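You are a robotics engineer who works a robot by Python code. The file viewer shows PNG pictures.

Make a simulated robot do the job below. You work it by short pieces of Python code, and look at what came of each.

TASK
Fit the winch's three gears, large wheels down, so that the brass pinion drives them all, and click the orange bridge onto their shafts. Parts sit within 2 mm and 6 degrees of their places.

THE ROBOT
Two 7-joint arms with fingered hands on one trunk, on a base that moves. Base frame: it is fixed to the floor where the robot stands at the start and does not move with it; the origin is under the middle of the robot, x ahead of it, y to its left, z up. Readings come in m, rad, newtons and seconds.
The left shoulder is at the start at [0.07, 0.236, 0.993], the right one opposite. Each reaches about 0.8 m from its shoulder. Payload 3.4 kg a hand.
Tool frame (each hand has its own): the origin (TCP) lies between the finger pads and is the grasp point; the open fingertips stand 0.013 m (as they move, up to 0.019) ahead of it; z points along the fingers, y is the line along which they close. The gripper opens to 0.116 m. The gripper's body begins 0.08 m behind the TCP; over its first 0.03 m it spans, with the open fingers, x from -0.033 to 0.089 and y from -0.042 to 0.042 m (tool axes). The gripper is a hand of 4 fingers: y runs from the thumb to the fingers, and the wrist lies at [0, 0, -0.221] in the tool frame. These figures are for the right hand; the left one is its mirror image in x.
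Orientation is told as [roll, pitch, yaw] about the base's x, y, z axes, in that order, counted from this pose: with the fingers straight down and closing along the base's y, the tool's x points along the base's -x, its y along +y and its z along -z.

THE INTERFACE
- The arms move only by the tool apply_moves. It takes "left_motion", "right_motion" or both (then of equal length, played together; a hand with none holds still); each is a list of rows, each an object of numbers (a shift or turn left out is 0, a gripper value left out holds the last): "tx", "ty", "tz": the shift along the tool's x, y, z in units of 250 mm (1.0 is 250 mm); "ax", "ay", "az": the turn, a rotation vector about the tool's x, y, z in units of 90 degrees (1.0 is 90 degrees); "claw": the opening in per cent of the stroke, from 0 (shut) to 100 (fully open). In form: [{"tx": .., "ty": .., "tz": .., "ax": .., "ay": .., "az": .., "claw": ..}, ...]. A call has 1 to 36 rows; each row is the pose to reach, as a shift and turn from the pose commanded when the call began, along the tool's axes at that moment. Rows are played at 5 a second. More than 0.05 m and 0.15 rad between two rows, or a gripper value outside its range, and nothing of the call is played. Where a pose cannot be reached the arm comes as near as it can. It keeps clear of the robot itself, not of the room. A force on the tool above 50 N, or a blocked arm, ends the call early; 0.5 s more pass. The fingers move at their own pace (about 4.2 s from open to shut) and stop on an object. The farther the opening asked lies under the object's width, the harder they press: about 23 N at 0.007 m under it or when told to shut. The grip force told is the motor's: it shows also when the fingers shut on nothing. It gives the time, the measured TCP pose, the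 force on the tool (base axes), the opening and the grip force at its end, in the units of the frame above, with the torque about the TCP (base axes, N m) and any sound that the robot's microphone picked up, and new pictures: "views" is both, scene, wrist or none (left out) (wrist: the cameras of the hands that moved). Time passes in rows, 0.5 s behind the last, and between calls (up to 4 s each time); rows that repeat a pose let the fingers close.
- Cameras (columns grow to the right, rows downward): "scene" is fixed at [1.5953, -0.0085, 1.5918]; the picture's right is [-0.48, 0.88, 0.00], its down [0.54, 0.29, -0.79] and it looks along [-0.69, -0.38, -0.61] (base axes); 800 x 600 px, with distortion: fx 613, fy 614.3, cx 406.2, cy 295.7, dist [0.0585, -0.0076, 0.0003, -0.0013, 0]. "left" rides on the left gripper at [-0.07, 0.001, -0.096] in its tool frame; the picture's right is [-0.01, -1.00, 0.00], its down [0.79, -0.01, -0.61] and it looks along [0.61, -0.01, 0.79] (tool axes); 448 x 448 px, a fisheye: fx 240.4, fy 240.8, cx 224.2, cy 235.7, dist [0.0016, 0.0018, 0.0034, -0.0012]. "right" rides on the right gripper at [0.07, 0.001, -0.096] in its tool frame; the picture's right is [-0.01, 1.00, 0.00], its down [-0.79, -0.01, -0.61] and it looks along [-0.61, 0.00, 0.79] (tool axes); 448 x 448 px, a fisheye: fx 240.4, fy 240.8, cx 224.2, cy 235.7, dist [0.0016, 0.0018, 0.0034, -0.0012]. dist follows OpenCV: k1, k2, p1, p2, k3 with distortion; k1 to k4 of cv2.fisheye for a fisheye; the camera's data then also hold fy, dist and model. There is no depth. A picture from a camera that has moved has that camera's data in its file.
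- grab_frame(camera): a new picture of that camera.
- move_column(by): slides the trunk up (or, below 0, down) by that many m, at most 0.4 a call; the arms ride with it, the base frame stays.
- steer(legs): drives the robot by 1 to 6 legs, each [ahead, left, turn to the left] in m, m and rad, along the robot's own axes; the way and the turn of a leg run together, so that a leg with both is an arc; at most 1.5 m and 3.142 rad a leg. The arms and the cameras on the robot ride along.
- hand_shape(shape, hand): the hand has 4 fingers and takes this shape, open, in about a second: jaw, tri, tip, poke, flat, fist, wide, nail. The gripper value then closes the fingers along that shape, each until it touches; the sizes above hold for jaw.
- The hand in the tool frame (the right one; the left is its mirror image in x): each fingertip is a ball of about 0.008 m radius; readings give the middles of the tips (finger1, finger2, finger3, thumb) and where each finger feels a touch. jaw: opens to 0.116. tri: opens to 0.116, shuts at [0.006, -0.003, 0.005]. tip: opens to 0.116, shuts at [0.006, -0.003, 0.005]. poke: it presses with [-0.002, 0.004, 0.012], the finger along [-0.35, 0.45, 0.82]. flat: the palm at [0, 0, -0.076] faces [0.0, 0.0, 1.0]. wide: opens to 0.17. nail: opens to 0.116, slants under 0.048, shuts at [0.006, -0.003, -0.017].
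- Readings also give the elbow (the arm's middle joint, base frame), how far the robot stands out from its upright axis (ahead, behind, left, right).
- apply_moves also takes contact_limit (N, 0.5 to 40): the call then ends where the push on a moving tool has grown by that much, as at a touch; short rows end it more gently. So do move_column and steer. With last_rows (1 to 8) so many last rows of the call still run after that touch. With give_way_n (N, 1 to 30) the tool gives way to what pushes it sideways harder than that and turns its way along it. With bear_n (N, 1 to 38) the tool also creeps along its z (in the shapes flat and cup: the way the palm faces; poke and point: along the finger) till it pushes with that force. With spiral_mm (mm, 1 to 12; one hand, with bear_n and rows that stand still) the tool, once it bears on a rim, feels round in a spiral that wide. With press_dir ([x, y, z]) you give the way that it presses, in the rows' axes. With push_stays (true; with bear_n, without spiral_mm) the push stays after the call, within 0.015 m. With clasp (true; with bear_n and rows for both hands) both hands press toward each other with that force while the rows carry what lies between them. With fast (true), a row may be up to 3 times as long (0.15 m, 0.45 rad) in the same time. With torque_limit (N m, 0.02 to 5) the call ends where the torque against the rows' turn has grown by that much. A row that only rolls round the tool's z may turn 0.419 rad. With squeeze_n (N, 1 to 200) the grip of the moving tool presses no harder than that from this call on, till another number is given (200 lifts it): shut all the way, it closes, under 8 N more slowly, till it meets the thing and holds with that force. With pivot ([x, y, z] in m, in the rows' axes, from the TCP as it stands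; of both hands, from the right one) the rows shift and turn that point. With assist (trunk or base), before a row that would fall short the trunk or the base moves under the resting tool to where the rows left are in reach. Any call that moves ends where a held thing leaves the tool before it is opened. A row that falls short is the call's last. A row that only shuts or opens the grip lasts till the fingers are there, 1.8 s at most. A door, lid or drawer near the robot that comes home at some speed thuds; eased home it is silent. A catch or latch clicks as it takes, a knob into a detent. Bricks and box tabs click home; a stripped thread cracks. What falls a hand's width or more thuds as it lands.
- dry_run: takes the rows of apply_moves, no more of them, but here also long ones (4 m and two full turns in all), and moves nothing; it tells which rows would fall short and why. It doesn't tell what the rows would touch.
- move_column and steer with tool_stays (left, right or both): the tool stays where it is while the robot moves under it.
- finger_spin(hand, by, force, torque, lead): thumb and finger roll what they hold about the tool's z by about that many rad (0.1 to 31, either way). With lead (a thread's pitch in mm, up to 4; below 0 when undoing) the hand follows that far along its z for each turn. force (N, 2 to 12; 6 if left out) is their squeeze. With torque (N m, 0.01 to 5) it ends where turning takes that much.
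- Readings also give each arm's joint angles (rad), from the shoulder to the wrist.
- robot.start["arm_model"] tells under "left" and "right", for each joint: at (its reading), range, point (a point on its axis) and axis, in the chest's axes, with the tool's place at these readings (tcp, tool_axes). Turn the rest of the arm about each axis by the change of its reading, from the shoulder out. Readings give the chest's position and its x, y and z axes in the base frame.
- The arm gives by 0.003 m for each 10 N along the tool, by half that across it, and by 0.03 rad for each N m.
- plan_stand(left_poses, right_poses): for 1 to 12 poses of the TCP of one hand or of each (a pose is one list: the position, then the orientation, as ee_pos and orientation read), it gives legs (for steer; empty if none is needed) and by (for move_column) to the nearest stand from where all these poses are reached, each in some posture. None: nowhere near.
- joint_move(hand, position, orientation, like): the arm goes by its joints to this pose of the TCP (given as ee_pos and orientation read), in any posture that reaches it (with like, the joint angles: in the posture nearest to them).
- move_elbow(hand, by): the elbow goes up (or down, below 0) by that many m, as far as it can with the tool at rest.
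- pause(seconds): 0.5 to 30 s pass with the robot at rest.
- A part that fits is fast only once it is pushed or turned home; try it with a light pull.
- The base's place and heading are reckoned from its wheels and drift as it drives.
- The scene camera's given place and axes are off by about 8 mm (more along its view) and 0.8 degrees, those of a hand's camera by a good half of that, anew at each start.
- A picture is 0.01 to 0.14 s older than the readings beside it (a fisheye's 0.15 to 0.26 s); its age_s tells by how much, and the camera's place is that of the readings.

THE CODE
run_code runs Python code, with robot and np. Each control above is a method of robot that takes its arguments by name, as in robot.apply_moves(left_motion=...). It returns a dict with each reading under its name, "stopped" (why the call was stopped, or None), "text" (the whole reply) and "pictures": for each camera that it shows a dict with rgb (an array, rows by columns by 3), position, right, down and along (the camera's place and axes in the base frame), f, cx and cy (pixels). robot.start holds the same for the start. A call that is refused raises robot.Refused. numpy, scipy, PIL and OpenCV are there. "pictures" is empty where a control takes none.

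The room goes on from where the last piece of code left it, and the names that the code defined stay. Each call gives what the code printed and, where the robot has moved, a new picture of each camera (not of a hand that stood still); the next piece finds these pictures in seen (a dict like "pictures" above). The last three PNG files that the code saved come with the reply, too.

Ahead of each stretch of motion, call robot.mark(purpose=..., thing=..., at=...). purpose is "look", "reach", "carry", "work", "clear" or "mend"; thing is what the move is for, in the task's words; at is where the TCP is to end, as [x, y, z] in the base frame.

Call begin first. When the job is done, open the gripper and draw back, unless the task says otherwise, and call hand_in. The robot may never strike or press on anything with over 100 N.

Request:
begin()

```text
The code runs in /workdir/runs/start0.
time_s: 0.0
left_ee_pos: [0.475, -0.0015, 1.0956]
left_orientation: [0.0, 0.001, 0.0]
left_force: [-0.5, 0.4, 0.3]
left_moment: [-0.01, -0.01, -0.01]
left_gripper_width: 0.1158
left_finger_force: 0.1
left_shape: jaw
left_fingertips: [[-0.0187, 0.0663, 0.0048], [0.0186, 0.0664, 0.0048], [0.0196, -0.0672, 0.005], [-0.0193, -0.0664, 0.0042]]
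left_joint angles: [2.321, -0.117, -1.78, 0.606, -0.883, 2.009, -0.77]
left_elbow: [0.2728, 0.1748, 1.172]
right_ee_pos: [0.3608, -0.387, 1.0501]
right_orientation: [0.0, 0.002, 0.001]
right_force: [-0.2, -0.6, 0.5]
right_moment: [0.04, -0.01, 0.02]
right_gripper_width: 0.1157
right_finger_force: 0.0
right_shape: jaw
right_fingertips: [[0.0187, 0.0668, 0.005], [-0.0198, 0.0664, 0.0053], [-0.0184, -0.0664, 0.0048], [0.0187, -0.0661, 0.0046]]
right_joint angles: [0.012, 2.096, 0.511, 1.682, 2.201, -1.955, -1.194]
right_elbow: [0.0939, -0.4631, 1.1419]
trunk travel left (down, up): [-0.5, 0.44]
robot x, y, heading: [-0.0032, 0.0001, -0.003]
stands out: [0.57, 0.263, 0.293, 0.54]
chest position: [0.0035, -0.0015, 0.9942]
chest axes: [[1.0, 0.0, -0.0022], [0.0, 1.0, 0.0016], [0.0022, -0.0016, 1.0]]
at 0 s; pictures: scene, right, left
```

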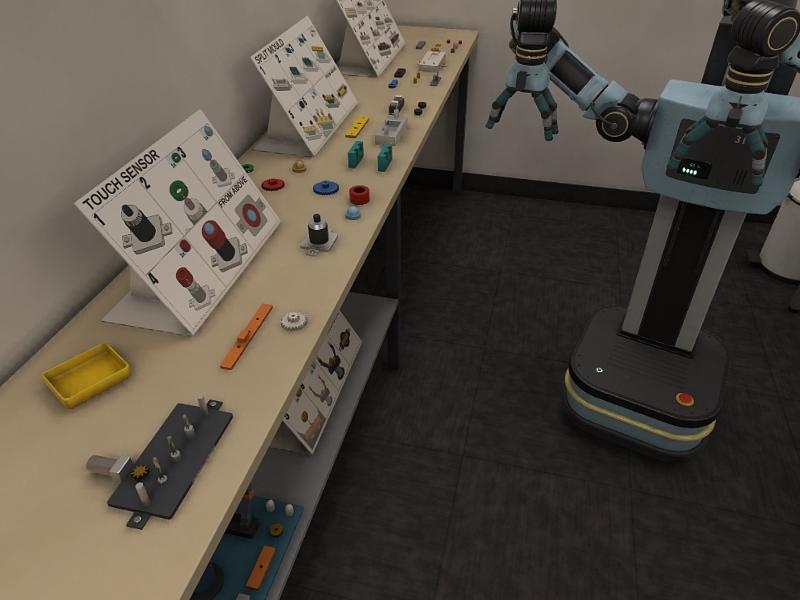

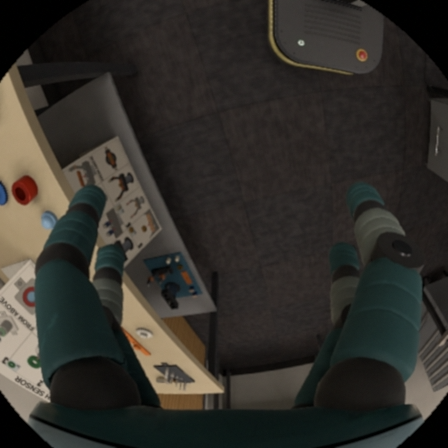

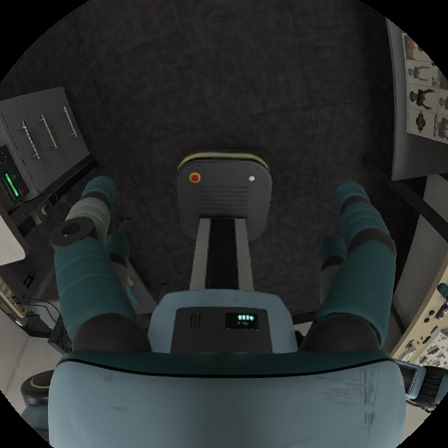

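```python
import cv2, os
from PIL import Image
print(os.getcwd())
st=robot.start
for k,v in st.items():
    if k not in('pictures','text'): print(k, v)
P=st['pictures']
for c,p in P.items():
    print(c,{k:v for k,v in p.items() if k!='rgb'})
def crop(img,x0,y0,x1,y1,s,name):
    im=cv2.resize(np.ascontiguousarray(img[y0:y1,x0:x1]),None,fx=s,fy=s,interpolation=cv2.INTER_CUBIC)
    Image.fromarray(im).save(name)
sc=P['scene']['rgb']
crop(sc,60,280,340,540,4,'a.png')
crop(sc,220,90,440,270,5,'b.png')
crop(sc,180,290,400,600,4,'c.png')
```

```text
/workdir/runs/start0
stopped None
time_s 0.0
left_ee_pos [0.475, -0.0015, 1.0956]
left_orientation [0.0, 0.001, 0.0]
left_force [-0.5, 0.4, 0.3]
left_moment [-0.01, -0.01, -0.01]
left_gripper_width 0.1158
left_finger_force 0.1
left_shape jaw
left_fingertips [[-0.0187, 0.0663, 0.0048], [0.0186, 0.0664, 0.0048], [0.0196, -0.0672, 0.005], [-0.0193, -0.0664, 0.0042]]
left_joint angles [2.321, -0.117, -1.78, 0.606, -0.883, 2.009, -0.77]
left_elbow [0.2728, 0.1748, 1.172]
right_ee_pos [0.3608, -0.387, 1.0501]
right_orientation [0.0, 0.002, 0.001]
right_force [-0.2, -0.6, 0.5]
right_moment [0.04, -0.01, 0.02]
right_gripper_width 0.1157
right_finger_force 0.0
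right_shape jaw
right_fingertips [[0.0187, 0.0668, 0.005], [-0.0198, 0.0664, 0.0053], [-0.0184, -0.0664, 0.0048], [0.0187, -0.0661, 0.0046]]
right_joint angles [0.012, 2.096, 0.511, 1.682, 2.201, -1.955, -1.194]
right_elbow [0.0939, -0.4631, 1.1419]
trunk travel left (down, up) [-0.5, 0.44]
robot x, y, heading [-0.0032, 0.0001, -0.003]
stands out [0.57, 0.263, 0.293, 0.54]
chest position [0.0035, -0.0015, 0.9942]
chest axes [[1.0, 0.0, -0.0022], [0.0, 1.0, 0.0016], [0.0022, -0.0016, 1.0]]
arm_model {'left': {'at': [2.32164, -0.11676, -1.78058, 0.60598, -0.88279, 2.00835, -0.77056], 'range': [[-1.15192, 2.96706], [-0.40143, 2.56563], [-2.56563, 2.56563], [0.03491, 2.51327], [-2.86234, 2.86234], [-2.00713, 2.00713], [-3.00197, 3.00197]], 'point': [[0.0678, 0.1708, 0.0], [0.0678, 0.2377, -0.0001], [0.1273, 0.2282, 0.0556], [0.2677, 0.1782, 0.1791], [0.3392, 0.1363, 0.2372], [0.4691, 0.0025, 0.3256], [0.4693, 0.0023, 0.2706]], 'axis': [[0.0, -1.0, 0.0016], [-0.6839, 0.0012, 0.7296], [-0.7246, 0.1154, -0.6794], [0.6866, 0.2056, -0.6973], [-0.6293, 0.6484, -0.4284], [0.7173, 0.6968, 0.0011], [-0.0044, 0.0029, 1.0]], 'slides': [False, False, False, False, False, False, False], 'tcp': [0.4701, 0.0018, 0.1042], 'tool_axes': [[-1.0, -0.0004, -0.0044], [-0.0004, 1.0, -0.0029], [0.0044, -0.0029, -1.0]]}, 'right': {'at': [0.01239, 2.09649, 0.51138, 1.68337, 2.20121, -1.95425, -1.19433], 'range': [[-1.15192, 2.96706], [-0.40143, 2.56563], [-2.56563, 2.56563], [0.03491, 2.51327], [-2.86234, 2.86234], [-2.00713, 2.00713], [-3.00197, 3.00197]], 'point': [[0.0678, -0.1676, 0.0005], [0.0678, -0.2345, 0.0006], [0.0672, -0.3054, 0.0419], [0.0906, -0.4638, 0.1507], [0.1768, -0.4544, 0.203], [0.3546, -0.3839, 0.2807], [0.3547, -0.384, 0.2257]], 'axis': [[0.0, -1.0, 0.0016], [-0.9999, 0.0, -0.0146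], [-0.0073, -0.8642, 0.5032], [-0.5003, 0.4389, 0.7464], [0.8612, 0.3418, 0.3763], [0.3676, -0.93, 0.0035], [0.0034, -0.0024, -1.0]], 'slides': [False, False, False, False, False, False, False], 'tcp': [0.3553, -0.3844, 0.0592], 'tool_axes': [[-1.0, 0.0001, -0.0034], [0.0001, 1.0, -0.0024], [0.0034, -0.0024, -1.0]]}}
scene {'position': array([ 1.5953, -0.0085,  1.5918]), 'right': array([-0.4803,  0.8771,  0.    ]), 'down': array([ 0.5371,  0.2941, -0.7906]), 'along': array([-0.6934, -0.3797, -0.6124]), 'f': 613.0, 'cx': 406.2, 'cy': 295.7, 'fy': 614.3, 'dist': array([ 0.0585, -0.0076,  0.0003, -0.0013,  0.    ]), 'model': 'radial', 'age_s': 0.042}
right {'position': array([ 0.2891, -0.3869,  1.1455]), 'right': array([0.009 , 1.    , 0.0011]), 'down': array([ 0.7952, -0.0078,  0.6063]), 'along': array([ 0.6063, -0.0045, -0.7952]), 'f': 240.4, 'cx': 224.2, 'cy': 235.7, 'fy': 240.8, 'dist': array([ 0.0016,  0.0018,  0.0034, -0.0012]), 'model': 'fisheye', 'age_s': 0.247}
left {'position': array([ 0.5449, -0.0016,  1.19  ]), 'right': array([ 1.12e-02, -1.00e+00, -9.00e-04]), 'down': array([-0.7945, -0.0094,  0.6072]), 'along': array([-0.6072, -0.0061, -0.7946]), 'f': 240.4, 'cx': 224.2, 'cy': 235.7, 'fy': 240.8, 'dist': array([ 0.0016,  0.0018,  0.0034, -0.0012]), 'model': 'fisheye', 'age_s': 0.254}
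at 0 s; pictures: a.png, b.png, c.png
```

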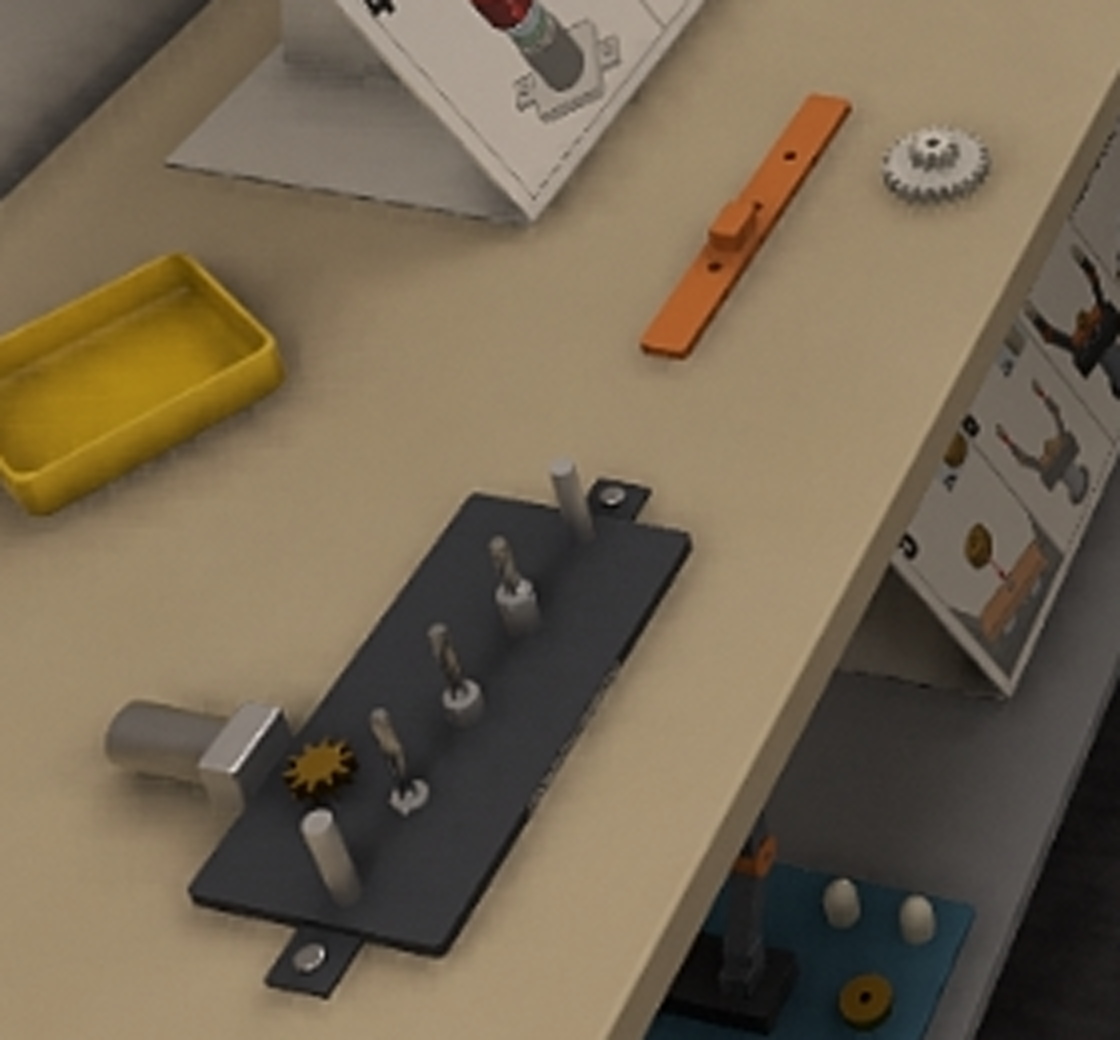

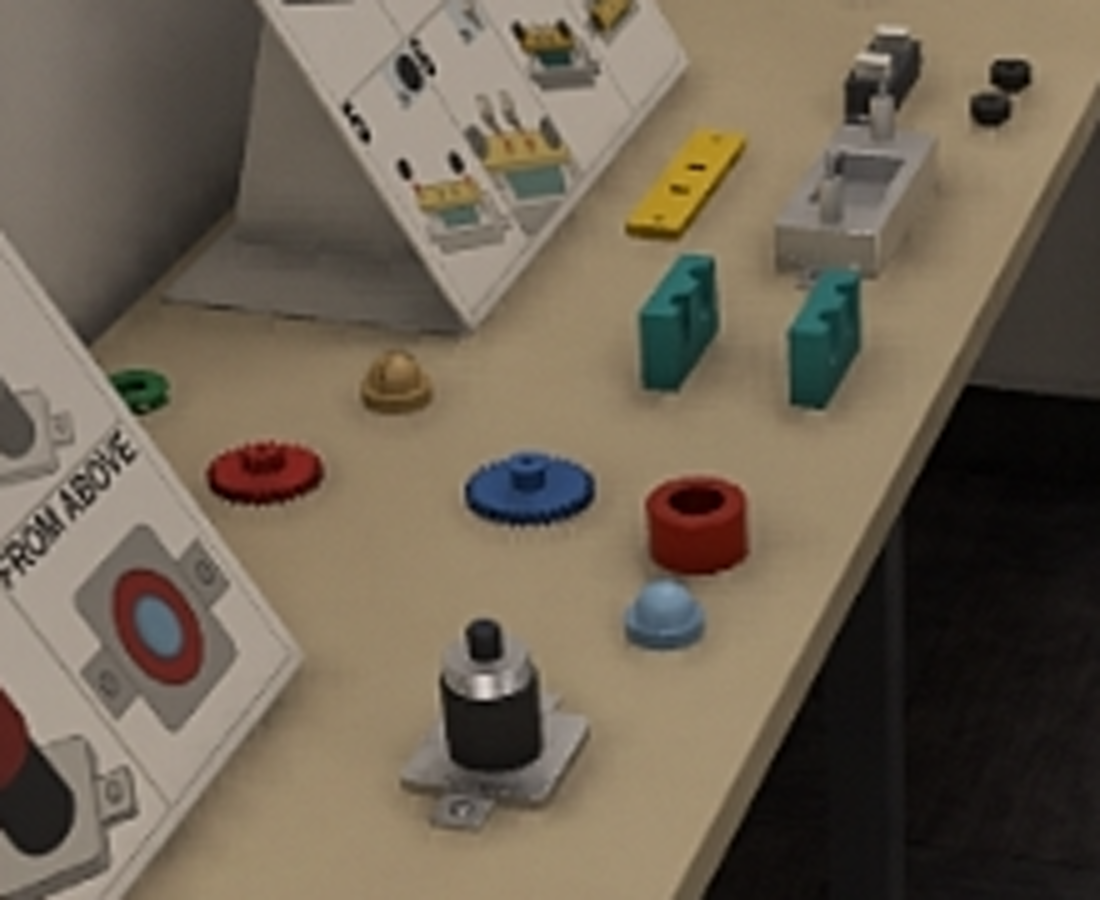

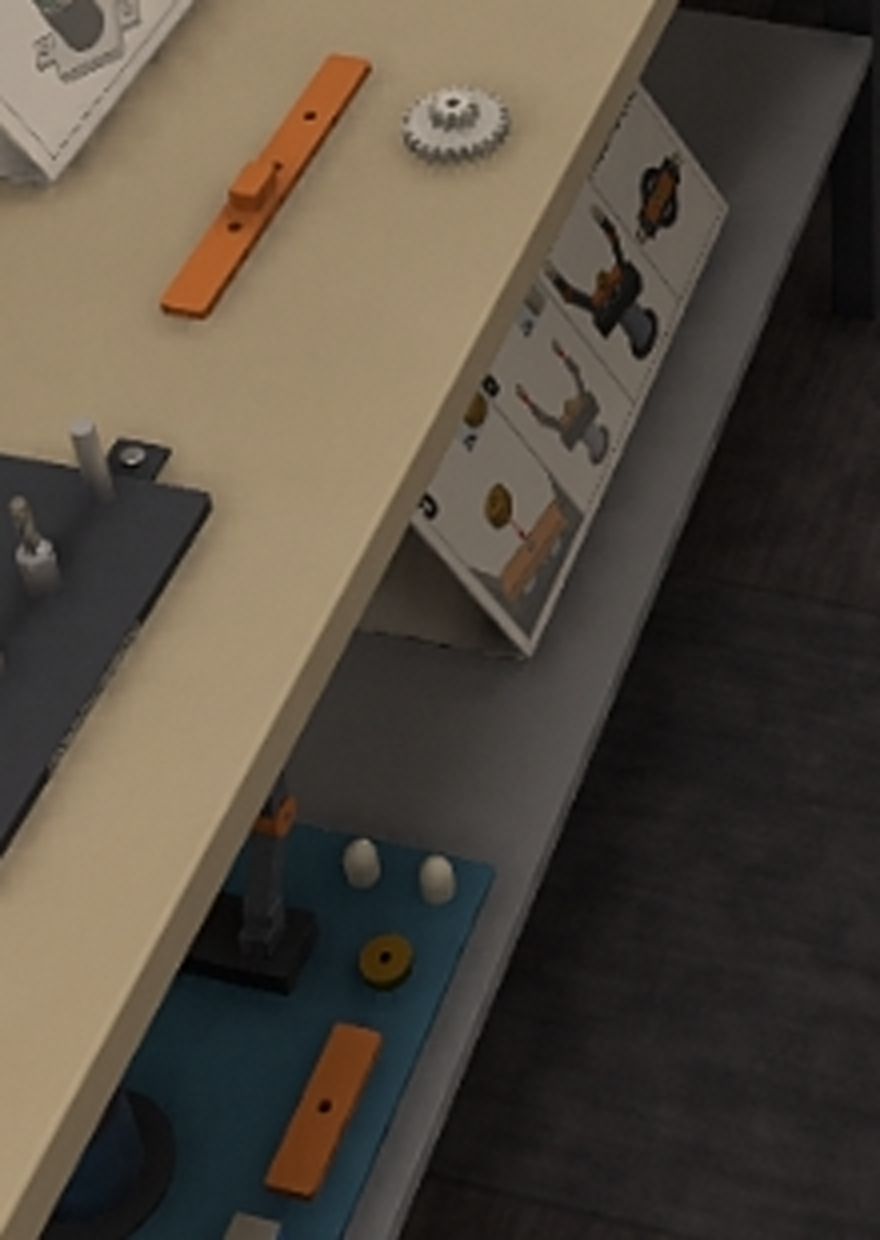

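```python
def KD(p):
    return np.array([[p['f'],0,p['cx']],[0,p.get('fy',p['f']),p['cy']],[0,0,1.]]), np.array(p['dist'],float)
def Rcam(p):
    return np.stack([p['right'],p['down'],p['along']],1)
def ray(p,u,v):
    K,D=KD(p); pt=np.array([[[u,v]]],float)
    if p['model']=='fisheye':
        x=(u-K[0,2])/K[0,0]; y=(v-K[1,2])/K[1,1]; td=np.hypot(x,y); t=td
        for _ in range(20):
            t=td/(1+D[0]*t**2+D[1]*t**4+D[2]*t**6+D[3]*t**8)
        d=np.array([np.sin(t)*x/max(td,1e-9),np.sin(t)*y/max(td,1e-9),np.cos(t)])
    else:
        n=cv2.undistortPoints(pt,K,D)[0,0]; d=np.array([n[0],n[1],1.])
    d=Rcam(p)@d
    return d/np.linalg.norm(d)
def proj(p,X):
    K,D=KD(p); X=np.atleast_2d(X).astype(float)
    c=(X-p['position'])@Rcam(p)
    if p['model']=='fisheye':
        r=np.hypot(c[:,0],c[:,1]); t=np.arctan2(r,c[:,2]); td=t*(1+D[0]*t**2+D[1]*t**4+D[2]*t**6+D[3]*t**8)
        r=np.maximum(r,1e-12)
        o=np.stack([K[0,0]*td*c[:,0]/r+K[0,2],K[1,1]*td*c[:,1]/r+K[1,2]],1)
    else:
        o=cv2.projectPoints(c,np.zeros(3),np.zeros(3),K,D)[0][:,0]
    return o
def onz(p,u,v,z):
    d=ray(p,u,v); return p['position']+d*(z-p['position'][2])/d[2]
def tri(obs):
    A=np.zeros((3,3));b=np.zeros(3)
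    for p,u,v in obs:
        d=ray(p,u,v);M=np.eye(3)-np.outer(d,d);A+=M;b+=M@p['position']
    X=np.linalg.solve(A,b)
    return X,[np.round(proj(p,X)[0]-[u,v],1) for p,u,v in obs]
np.set_printoptions(precision=4,suppress=True)
r0=P['right']['rgb']
crop(r0,0,150,240,420,4,'a.png')
crop(r0,110,310,230,410,9,'b.png')
# average several scene frames for less noise
fr=[robot.grab_frame(camera='scene') for i in range(8)]
print(fr[0].keys())
S0=np.mean([f['pictures']['scene']['rgb'].astype(float) for f in fr],0)
S0u=np.clip(S0*1.3,0,255).astype(np.uint8)
crop(S0u,80,385,240,535,7,'c.png')
```

```text
dict_keys(['stopped', 'text', 'taken', 'pictures'])
at 0 s; pictures: a.png, b.png, c.png
```

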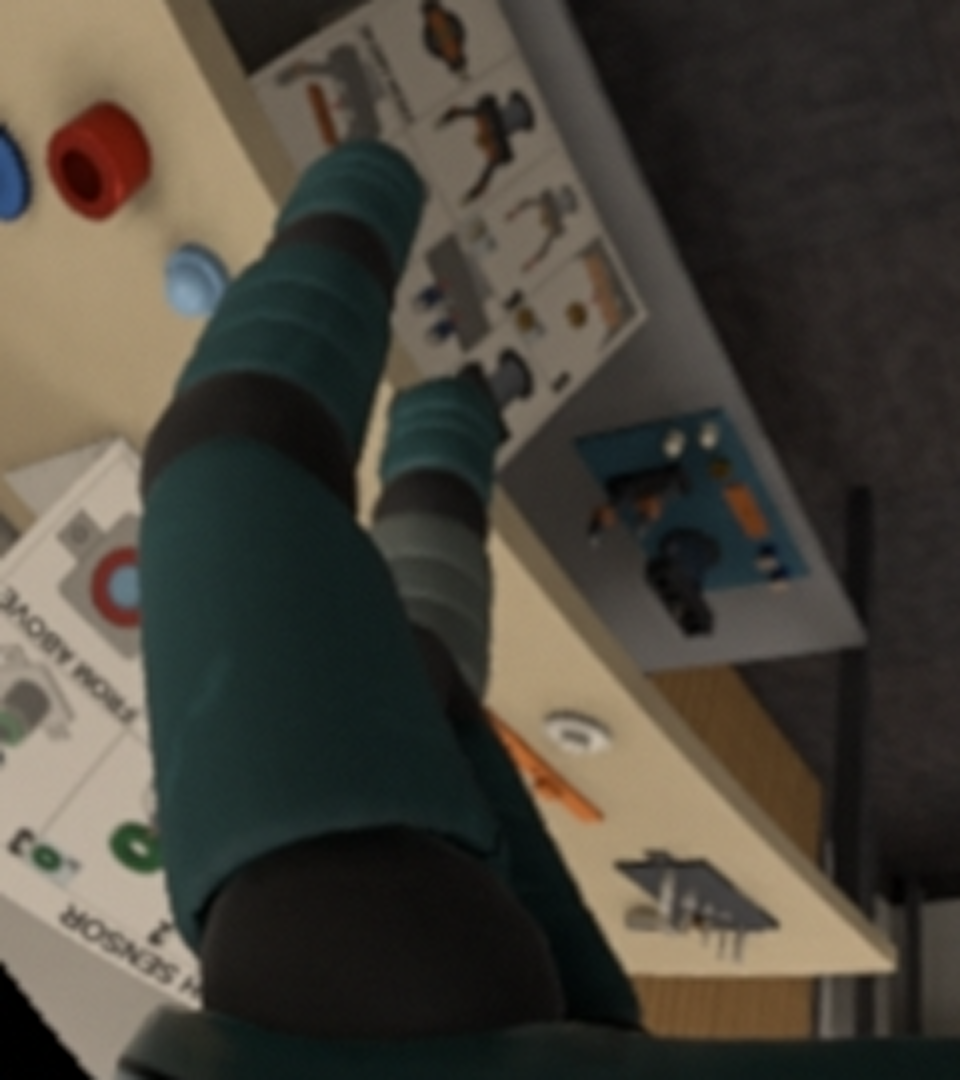

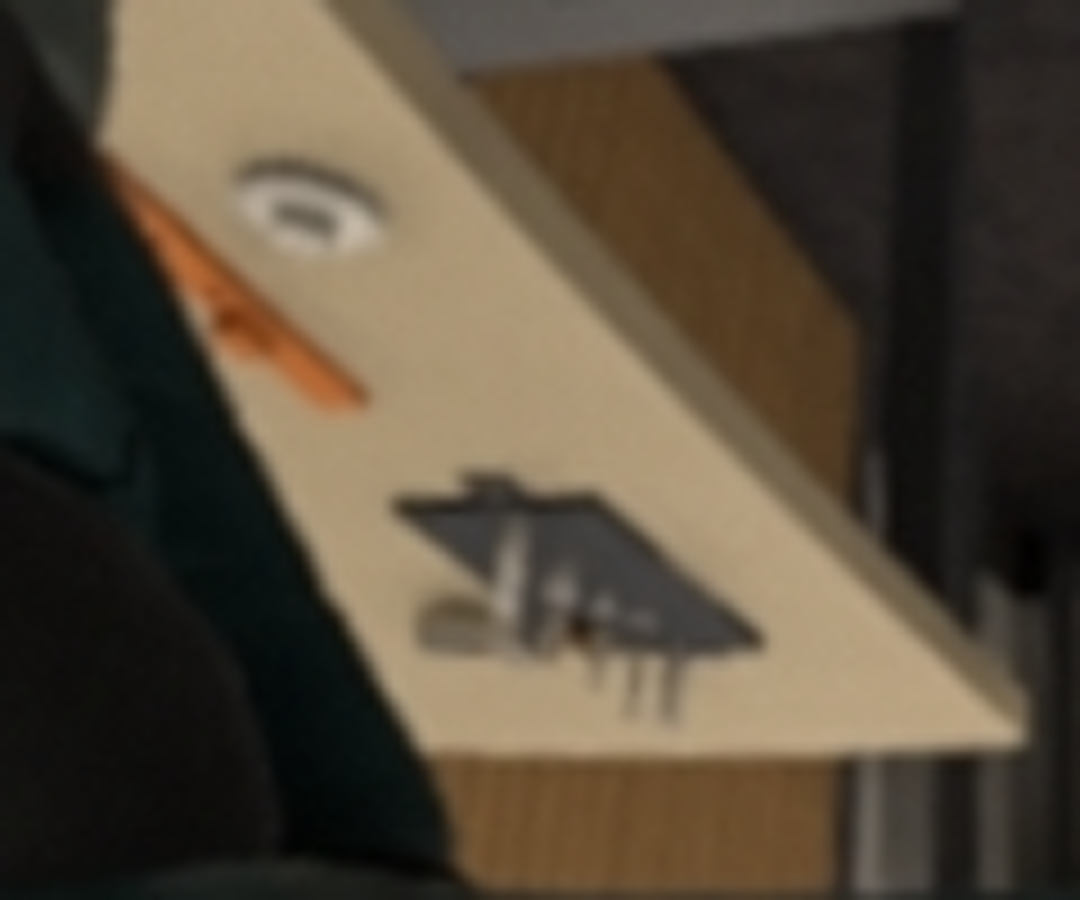

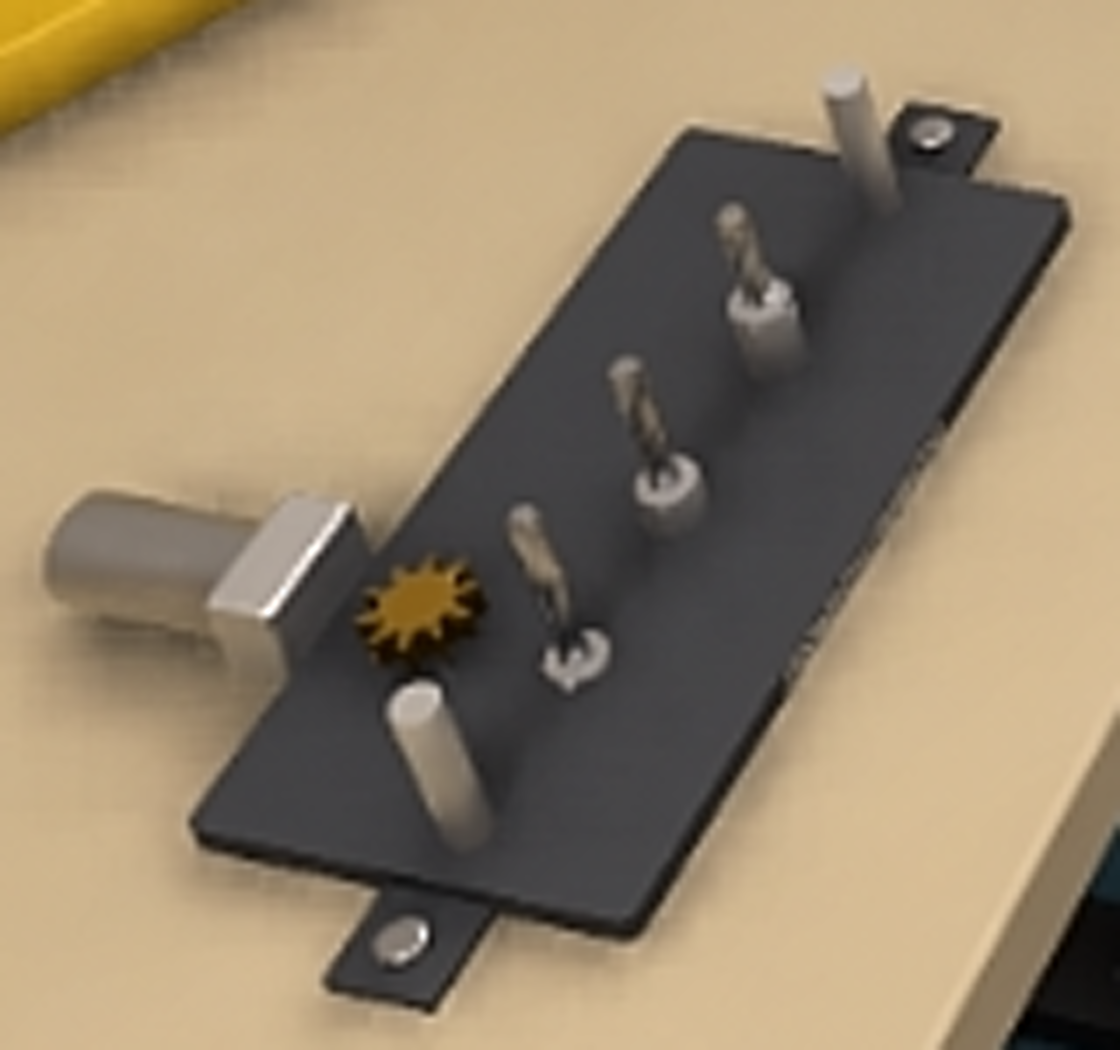

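```python
ps=P['scene'];pr=P['right']
def uc(x0,y0,s,U,V): return (x0+(U+.5)/s-.5,y0+(V+.5)/s-.5)
pairs={
'white':(uc(60,280,4,936,160),uc(110,310,9,310,208)),
'redring_top':(uc(220,90,5,696,499),uc(0,150,4,82,173)),
'dome':(uc(220,90,5,665,615),uc(0,150,4,195,280)),
'plateC1':(uc(80,385,7,1068,198),uc(110,310,9,592,500)),
'plateC2':(uc(80,385,7,685,128),uc(110,310,9,392,508)),
'plateC3':(uc(80,385,7,632,920),uc(110,310,9,765,645)),
'bridge_end':(uc(60,280,4,665,350),uc(110,310,9,345,408)),
}
for k,(a,b) in pairs.items():
    print(k,tri([(ps,*a),(pr,*b)]))
```

```text
white (array([ 0.8963, -0.633 ,  0.8171]), [array([3.6, 3.6]), array([-2.8,  1.6])])
redring_top (array([ 0.4242, -0.7801,  0.8385]), [array([2.6, 4. ]), array([-5.3,  2.4])])
dome (array([ 0.4999, -0.7513,  0.8186]), [array([2.8, 3.7]), array([-4.7,  2.3])])
plateC1 (array([ 1.1336, -0.5788,  0.8169]), [array([3.9, 3.4]), array([-1.9,  1.1])])
plateC2 (array([ 1.1611, -0.6708,  0.8184]), [array([3.9, 3.9]), array([-1.9,  1.2])])
plateC3 (array([ 1.3165, -0.5279,  0.8171]), [array([4.5, 3.5]), array([-1.5,  0.9])])
bridge_end (array([ 1.0574, -0.6623,  0.8164]), [array([2.9, 3. ]), array([-1.7,  1. ])])
at 0 s; pictures: none, as the robot has not moved
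```

```python
ZT=0.812
e1=onz(ps,180,600,ZT);e2=onz(ps,478,31,ZT);e3=onz(ps,*uc(60,280,4,1110,65),ZT);e4=onz(ps,*uc(60,280,4,608,1038),ZT)
print(e1,e2,e3,e4, np.degrees(np.arctan2(*(e4-e2)[[1,0]])),np.degrees(np.arctan2(*(e4-e3)[[1,0]])))
def topview(p,img,c,ang,w,h,res,z):
    # image right = direction ang ; image up = ang+90
    a=np.array([np.cos(ang),np.sin(ang),0]);b=np.array([-np.sin(ang),np.cos(ang),0])
    W=int(w/res);H=int(h/res)
    U,V=np.meshgrid(np.arange(W),np.arange(H))
    X=np.array([c[0],c[1],z])+((U.ravel()-W/2)*res)[:,None]*a-((V.ravel()-H/2)*res)[:,None]*b
    o=proj(p,X).astype(np.float32)
    return cv2.remap(img,o[:,0].reshape(H,W),o[:,1].reshape(H,W),cv2.INTER_CUBIC)
im=topview(ps,S0u,[0.7,-0.4],0,1.8,1.5,0.0015,ZT)
for x in np.arange(-0.2,1.61,0.2):
    U=int((x-0.7)/0.0015+600);cv2.line(im,(U,0),(U,1000),(0,255,0),1);cv2.putText(im,'%.1f'%x,(U+2,15),0,0.5,(0,255,0))
for y in np.arange(-1.0,0.31,0.2):
    V=int(-(y+0.4)/0.0015+500);cv2.line(im,(0,V),(1200,V),(0,255,0),1);cv2.putText(im,'%.1f'%y,(2,V-2),0,0.5,(0,255,0))
Image.fromarray(im).save('a.png')
for n,uv,z in [('blue',uc(220,90,5,530,488),ZT+.008),('red',uc(220,90,5,265,470),ZT+.008),('white',uc(60,280,4,936,160),ZT+.008),('s1',uc(80,385,7,575,655),ZT+.008),('pinion',uc(80,385,7,420,605),ZT+.016),('bridge',uc(60,280,4,735,235),ZT+.008)]:
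    print(n,onz(ps,*uv,z))
crop(S0u,250,165,380,225,9,'b.png')
crop(S0u,210,295,320,375,10,'c.png')
```

```text
[ 1.3919 -0.442   0.812 ] [-1.1761 -1.1509  0.812 ] [ 0.7817 -0.6174  0.812 ] [ 1.3127 -0.4648  0.812 ] 15.412363634549635 16.031068241797666
blue [ 0.4127 -0.8998  0.82  ]
red [ 0.4646 -1.0344  0.82  ]
white [ 0.8937 -0.6432  0.82  ]
s1 [ 1.2773 -0.5922  0.82  ]
pinion [ 1.2867 -0.6239  0.828 ]
bridge [ 0.9827 -0.6924  0.82  ]
at 0 s; pictures: a.png, b.png, c.png
```

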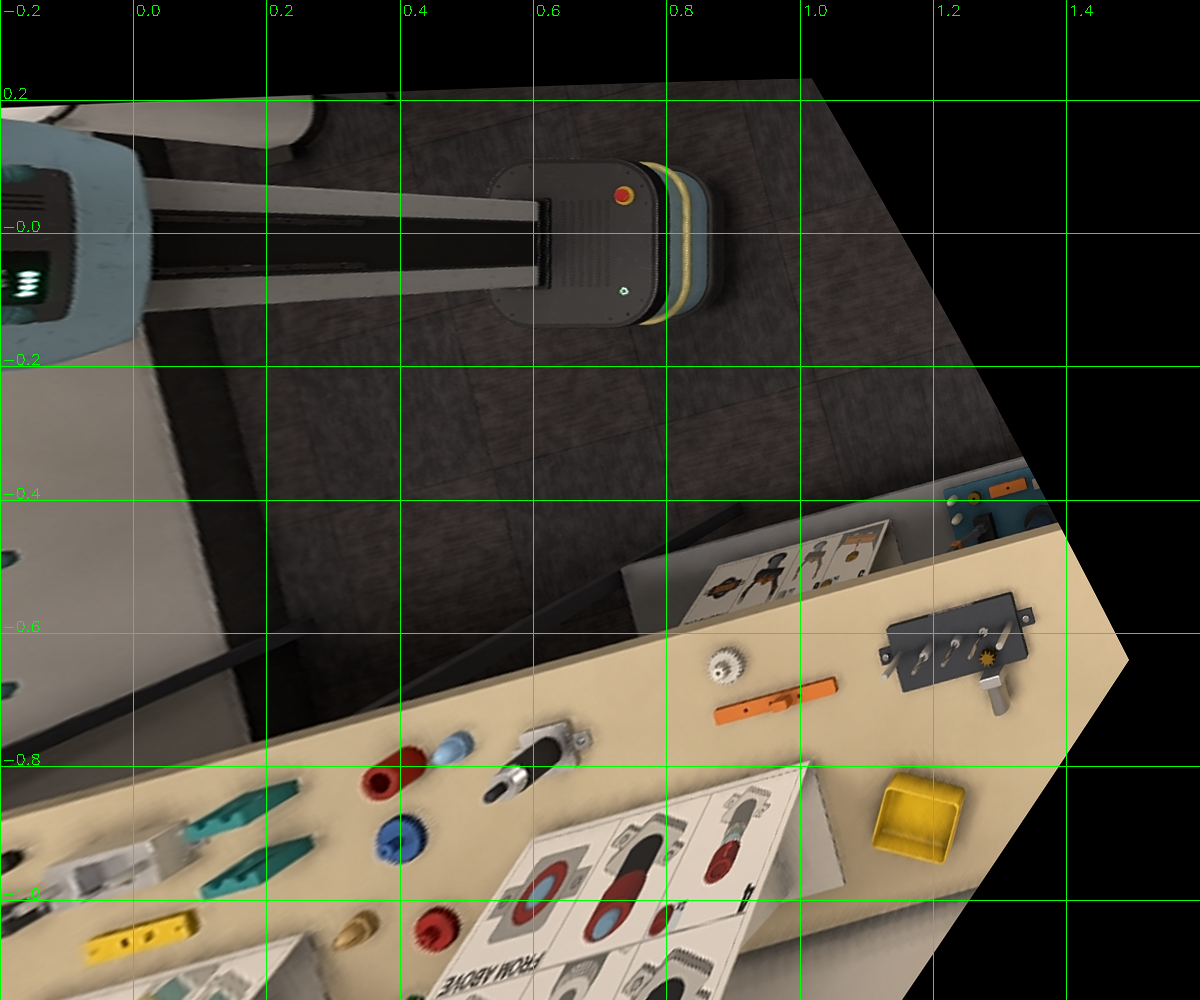

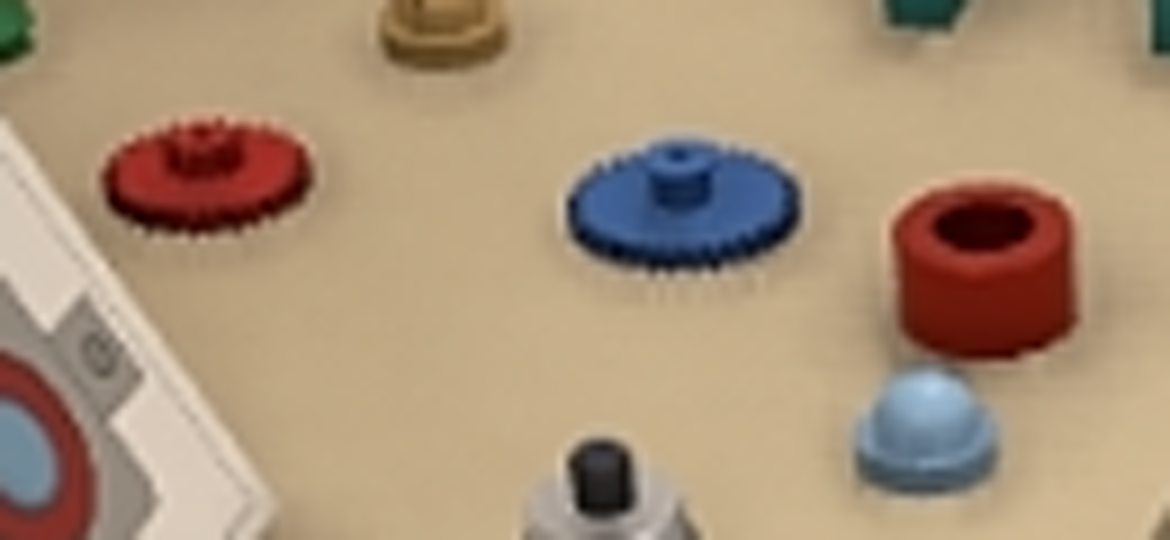

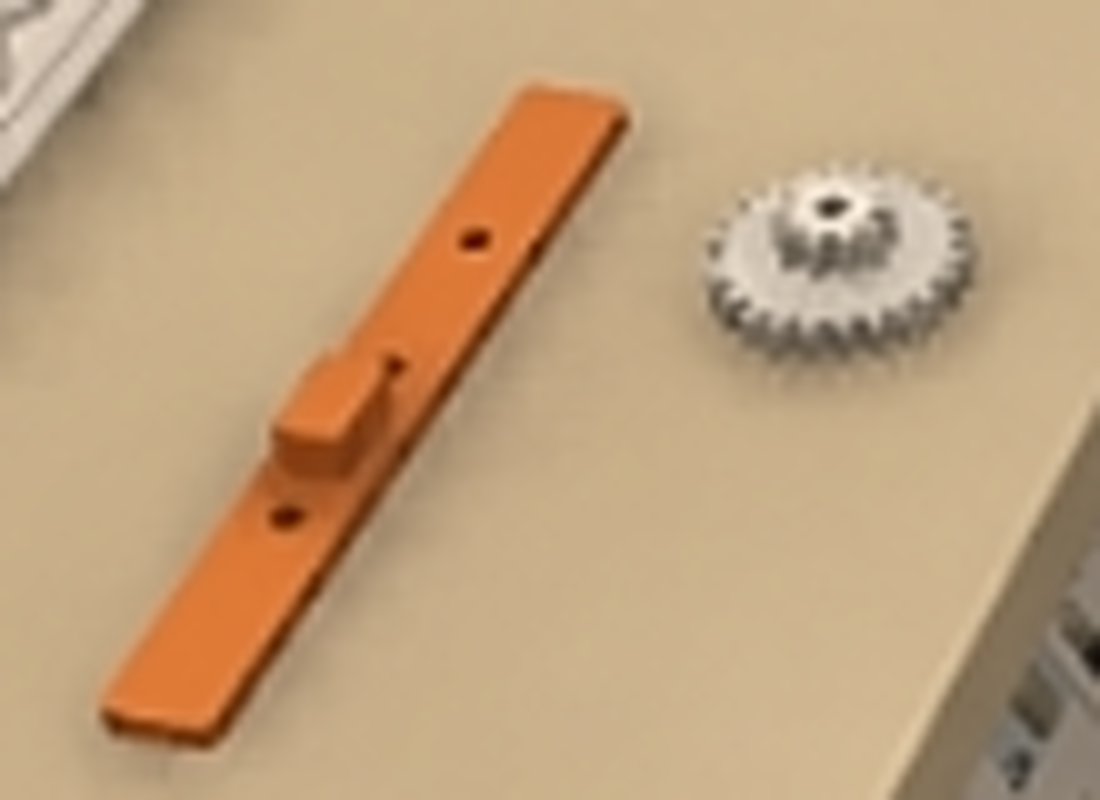

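```python
ANG=np.radians(15.5); ea=np.array([np.cos(ANG),np.sin(ANG),0]); eb=np.array([-np.sin(ANG),np.cos(ANG),0])
def ab(X): return np.array([X@ea,X@eb,X[2]])
print('edge',ab(e1),ab(e2),ab(e3),ab(e4))
zp=ZT+.006
for n,U in dict(c1=(1068,198),c2=(685,128),c3=(632,920),c4=(192,820),post0=(465,830),post4=(885,205),scr1=(400,940),scr2=(930,132)).items():
    print(n,ab(onz(ps,*uc(80,385,7,*U),zp)))
for n,U in dict(post0=(415,702),s1=(523,517),s2=(625,368),s3=(731,215),post4=(845,85)).items():
    print(n,[ab(onz(ps,*uc(80,385,7,*U),zp+h)) for h in (0.04,0.045,0.05)])
for n,U,hs in [('col1',(576,655),(0,0.002,.004)),('col2',(667,480),(0.01,0.012,.014)),('col3',(761,300),(0.02,0.022,.024)),('pin',(420,605),(.008,.01,.012))]:
    print(n,[ab(onz(ps,*uc(80,385,7,*U),zp+h)) for h in hs])
for n,U in dict(h1=(287,516),h2=(392,365),h3=(474,239),c1=(100,708),c2=(210,733),c3=(628,102),c4=(527,85)).items():
    print(n,ab(onz(ps,*uc(210,295,10,*U),ZT+.005)))
for n,U in dict(k1=(272,432),k2=(337,443),k3=(392,362),k4=(328,352)).items():
    print(n,[ab(onz(ps,*uc(210,295,10,*U),ZT+h)) for h in (.017,.02,.023)])
for n,U in dict(k1b=(277,470),k2b=(345,480)).items():
    print(n,ab(onz(ps,*uc(210,295,10,*U),ZT+.005)))
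for n,A,B in [('white',uc(210,295,10,700,265),uc(210,295,10,975,245)),('red',uc(250,165,9,103,178),uc(250,165,9,313,170)),('blue',uc(250,165,9,566,203),uc(250,165,9,802,197))]:
    a=onz(ps,*A,ZT+.008);b=onz(ps,*B,ZT+.008);print(n,np.linalg.norm(a-b),(a+b)/2,ab((a+b)/2))
print([ab(onz(ps,*uc(210,295,10,831,206),ZT+h)) for h in (.016,.02,.024)])
print([ab(onz(ps,*uc(250,165,9,679,155),ZT+h)) for h in (.016,.02,.024)])
im=topview(ps,S0u,[1.1,-0.65],ANG,0.56,0.24,0.0004,ZT+.005);Image.fromarray(im).save('a.png')
```

```text
edge [ 1.2231 -0.7979  0.812 ] [-1.4408 -0.7947  0.812 ] [ 0.5883 -0.8038  0.812 ] [ 1.1407 -0.7987  0.812 ]
c1 [ 0.9334 -0.8695  0.818 ]
c2 [ 0.9331 -0.9675  0.818 ]
c3 [ 1.1246 -0.8688  0.818 ]
c4 [ 1.1229 -0.9668  0.818 ]
post0 [ 1.1134 -0.9122  0.818 ]
post4 [ 0.9447 -0.91    0.818 ]
scr1 [ 1.1381 -0.9108  0.818 ]
scr2 [ 0.9216 -0.9105  0.818 ]
post0 [array([ 1.1118, -0.9131,  0.858 ]), array([ 1.1147, -0.9098,  0.863 ]), array([ 1.1175, -0.9065,  0.868 ])]
s1 [array([ 1.0676, -0.9168,  0.858 ]), array([ 1.0708, -0.9136,  0.863 ]), array([ 1.074 , -0.9103,  0.868 ])]
s2 [array([ 1.0285, -0.917 ,  0.858 ]), array([ 1.0319, -0.9137,  0.863 ]), array([ 1.0354, -0.9104,  0.868 ])]
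s3 [array([ 0.9852, -0.9169,  0.858 ]), array([ 0.9889, -0.9136,  0.863 ]), array([ 0.9927, -0.9103,  0.868 ])]
post4 [array([ 0.9445, -0.9115,  0.858 ]), array([ 0.9485, -0.9082,  0.863 ]), array([ 0.9526, -0.905 ,  0.868 ])]
col1 [array([ 1.0714, -0.913 ,  0.818 ]), array([ 1.0725, -0.9118,  0.82  ]), array([ 1.0737, -0.9106,  0.822 ])]
col2 [array([ 1.0332, -0.9119,  0.828 ]), array([ 1.0345, -0.9106,  0.83  ]), array([ 1.0359, -0.9094,  0.832 ])]
col3 [array([ 0.9911, -0.911 ,  0.838 ]), array([ 0.9925, -0.9098,  0.84  ]), array([ 0.994 , -0.9085,  0.842 ])]
pin [array([ 1.0719, -0.9464,  0.826 ]), array([ 1.0731, -0.9451,  0.828 ]), array([ 1.0743, -0.9437,  0.83  ])]
h1 [ 0.7811 -0.9317  0.817 ]
h2 [ 0.7373 -0.931   0.817 ]
h3 [ 0.6989 -0.9314  0.817 ]
c1 [ 0.8352 -0.9417  0.817 ]
c2 [ 0.8367 -0.9198  0.817 ]
c3 [ 0.6519 -0.9192  0.817 ]
c4 [ 0.6514 -0.9412  0.817 ]
k1 [array([ 0.7721, -0.9368,  0.829 ]), array([ 0.7751, -0.9348,  0.832 ]), array([ 0.7781, -0.9328,  0.835 ])]
k2 [array([ 0.7722, -0.9238,  0.829 ]), array([ 0.7752, -0.9218,  0.832 ]), array([ 0.7782, -0.9199,  0.835 ])]
k3 [array([ 0.7488, -0.9236,  0.829 ]), array([ 0.7519, -0.9217,  0.832 ]), array([ 0.755 , -0.9198,  0.835 ])]
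k4 [array([ 0.7489, -0.9365,  0.829 ]), array([ 0.752 , -0.9346,  0.832 ]), array([ 0.7551, -0.9326,  0.835 ])]
k1b [ 0.7697 -0.939   0.817 ]
k2b [ 0.7695 -0.9255  0.817 ]
white 0.05286337522298738 [ 0.895 -0.643  0.82 ] [ 0.6907 -0.8588  0.82  ]
red 0.06119952182379779 [ 0.4658 -1.0332  0.82  ] [ 0.1728 -1.1201  0.82  ]
blue 0.069153919443516 [ 0.4107 -0.9012  0.82  ] [ 0.155  -0.9781  0.82  ]
[array([ 0.6858, -0.8611,  0.828 ]), array([ 0.6902, -0.8589,  0.832 ]), array([ 0.6947, -0.8567,  0.836 ])]
[array([ 0.143 , -0.9832,  0.828 ]), array([ 0.1503, -0.9803,  0.832 ]), array([ 0.1576, -0.9774,  0.836 ])]
at 0 s; pictures: a.png
```

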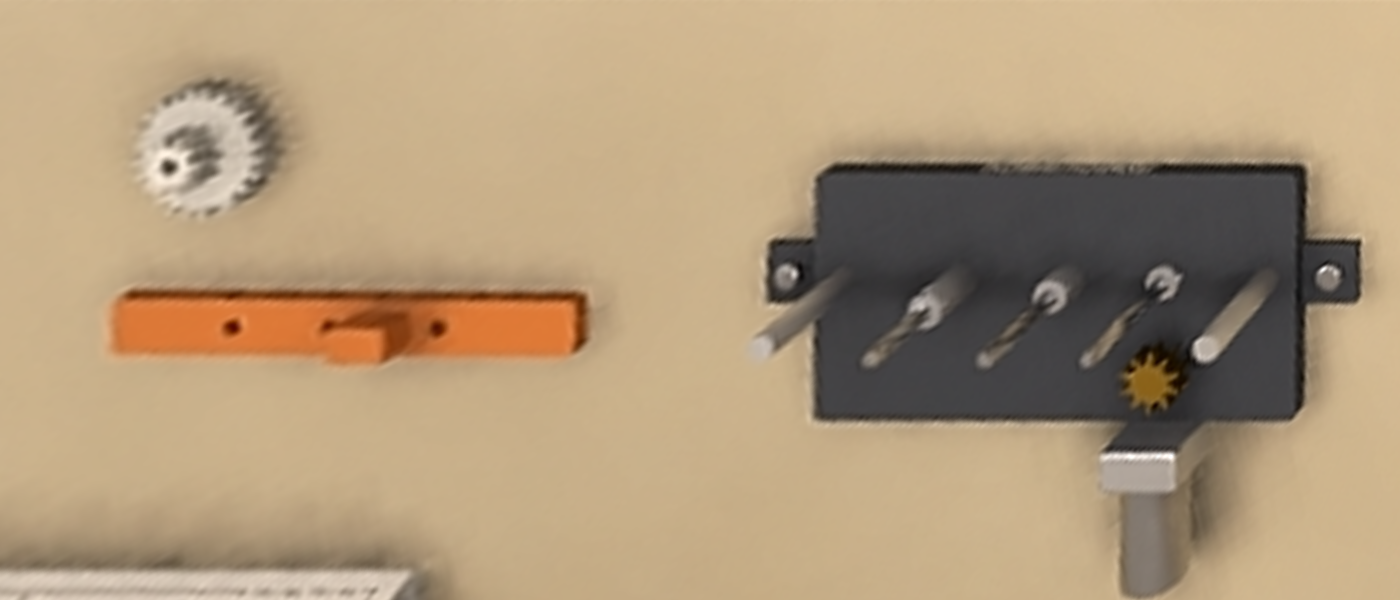

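```python
from scipy.spatial.transform import Rotation as Rot, Slerp
from scipy.optimize import least_squares
AM=st['arm_model']
def fk(hand,q,full=False):
    m=AM[hand];R=np.eye(3);t=np.zeros(3);pts=[]
    for i in range(7):
        p=np.array(m['point'][i]);a=np.array(m['axis'][i]);a=a/np.linalg.norm(a)
        pts.append(R@p+t)
        Ri=Rot.from_rotvec(a*(q[i]-m['at'][i])).as_matrix()
        t=t+R@(p-Ri@p);R=R@Ri
    T=R@np.array(m['tcp'])+t;A=R@np.array(m['tool_axes']).T
    return (T,A,pts) if full else (T,A)
for e in (0.035,0.2,0.4,0.6,0.9,1.2,1.5):
    q=list(AM['right']['at']);q[3]=e;T,A,pts=fk('right',q,True);print(e,np.linalg.norm(pts[5]-pts[1]))
pl=P['left']
# base outline, cards, leg, shelf
print('estop',tri([(ps,685,399),(pl,195,178),(pr,362,55)]))
print('led',tri([(ps,599.5,370),(pl,252,178.5),(pr,301,43)]))
for z in (.15,.2,.25): print(z,'bumper front',onz(ps,630,426,z),onz(pl,224,153,z),'side',onz(ps,565,380,z),onz(pr,269,15,z))
print('leg foot',ab(onz(ps,398,370,0)),ab(onz(ps,463,193,0)))
print('shelf corner',tri([(ps,398,300),(pr,109,73)]),ab(tri([(ps,398,300),(pr,109,73)])[0]))
for n,uv in dict(cardA=(194,335),cardB=(280,222),card2=(314,156),sensor=(318,243),ring=(359,199),dome=(353,216),tan=(299,169),teal=(384,168)).items(): print(n,ab(onz(ps,*uv,ZT)))
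for z in (1.0,1.05,1.1,1.15): print(z,ab(onz(ps,201,110,z)),ab(onz(ps,75,205,z)))
crop(S0u,470,0,600,150,7,'a.png');crop(S0u,650,0,800,200,5,'b.png')
```

```text
0.035 0.5779965870302971
0.2 0.5799321815437374
0.4 0.577004374201498
0.6 0.5683270303899247
0.9 0.5447375619222672
1.2 0.508956657139575
1.5 0.4617976127229904
estop (array([0.1414, 0.1107, 0.2749]), [array([2.6, 0.5]), array([1.2, 0.5]), array([-0.6,  0.6])])
led (array([ 0.1422, -0.128 ,  0.2731]), [array([3.2, 1.1]), array([1.8, 0.3]), array([-0.7,  0.2])])
0.15 bumper front [ 0.1982 -0.0092  0.15  ] [ 0.2127 -0.0035  0.15  ] side [ 0.1063 -0.235   0.15  ] [ 0.0149 -0.216   0.15  ]
0.2 bumper front [ 0.2466 -0.0092  0.2   ] [ 0.2287 -0.0034  0.2   ] side [ 0.158  -0.2272  0.2   ] [ 0.0287 -0.2245  0.2   ]
0.25 bumper front [ 0.2951 -0.0092  0.25  ] [ 0.2446 -0.0033  0.25  ] side [ 0.2096 -0.2193  0.25  ] [ 0.0424 -0.2331  0.25  ]
leg foot [-0.0268 -0.8318  0.    ] [-1.4146 -0.8117  0.    ]
shelf corner (array([ 0.2293, -0.7738,  0.3524]), [array([3.6, 2.2]), array([-3.9,  1.3])]) [ 0.0141 -0.8069  0.3524]
cardA [ 0.766 -1.03   0.812]
cardB [ 0.3393 -1.0322  0.812 ]
card2 [-0.0312 -1.0785  0.812 ]
sensor [ 0.407  -0.9103  0.812 ]
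ring [ 0.184  -0.8775  0.812 ]
dome [ 0.2703 -0.8673  0.812 ]
tan [ 0.0582 -1.0907  0.812 ]
teal [-0.0039 -0.86    0.812 ]
1.0 [ 0.1628 -1.2906  1.    ] [ 0.661  -1.2872  1.    ]
1.05 [ 0.2788 -1.2182  1.05  ] [ 0.7348 -1.2151  1.05  ]
1.1 [ 0.3947 -1.1459  1.1   ] [ 0.8087 -1.1431  1.1   ]
1.15 [ 0.5106 -1.0736  1.15  ] [ 0.8825 -1.0711  1.15  ]
at 0 s; pictures: a.png, b.png
```

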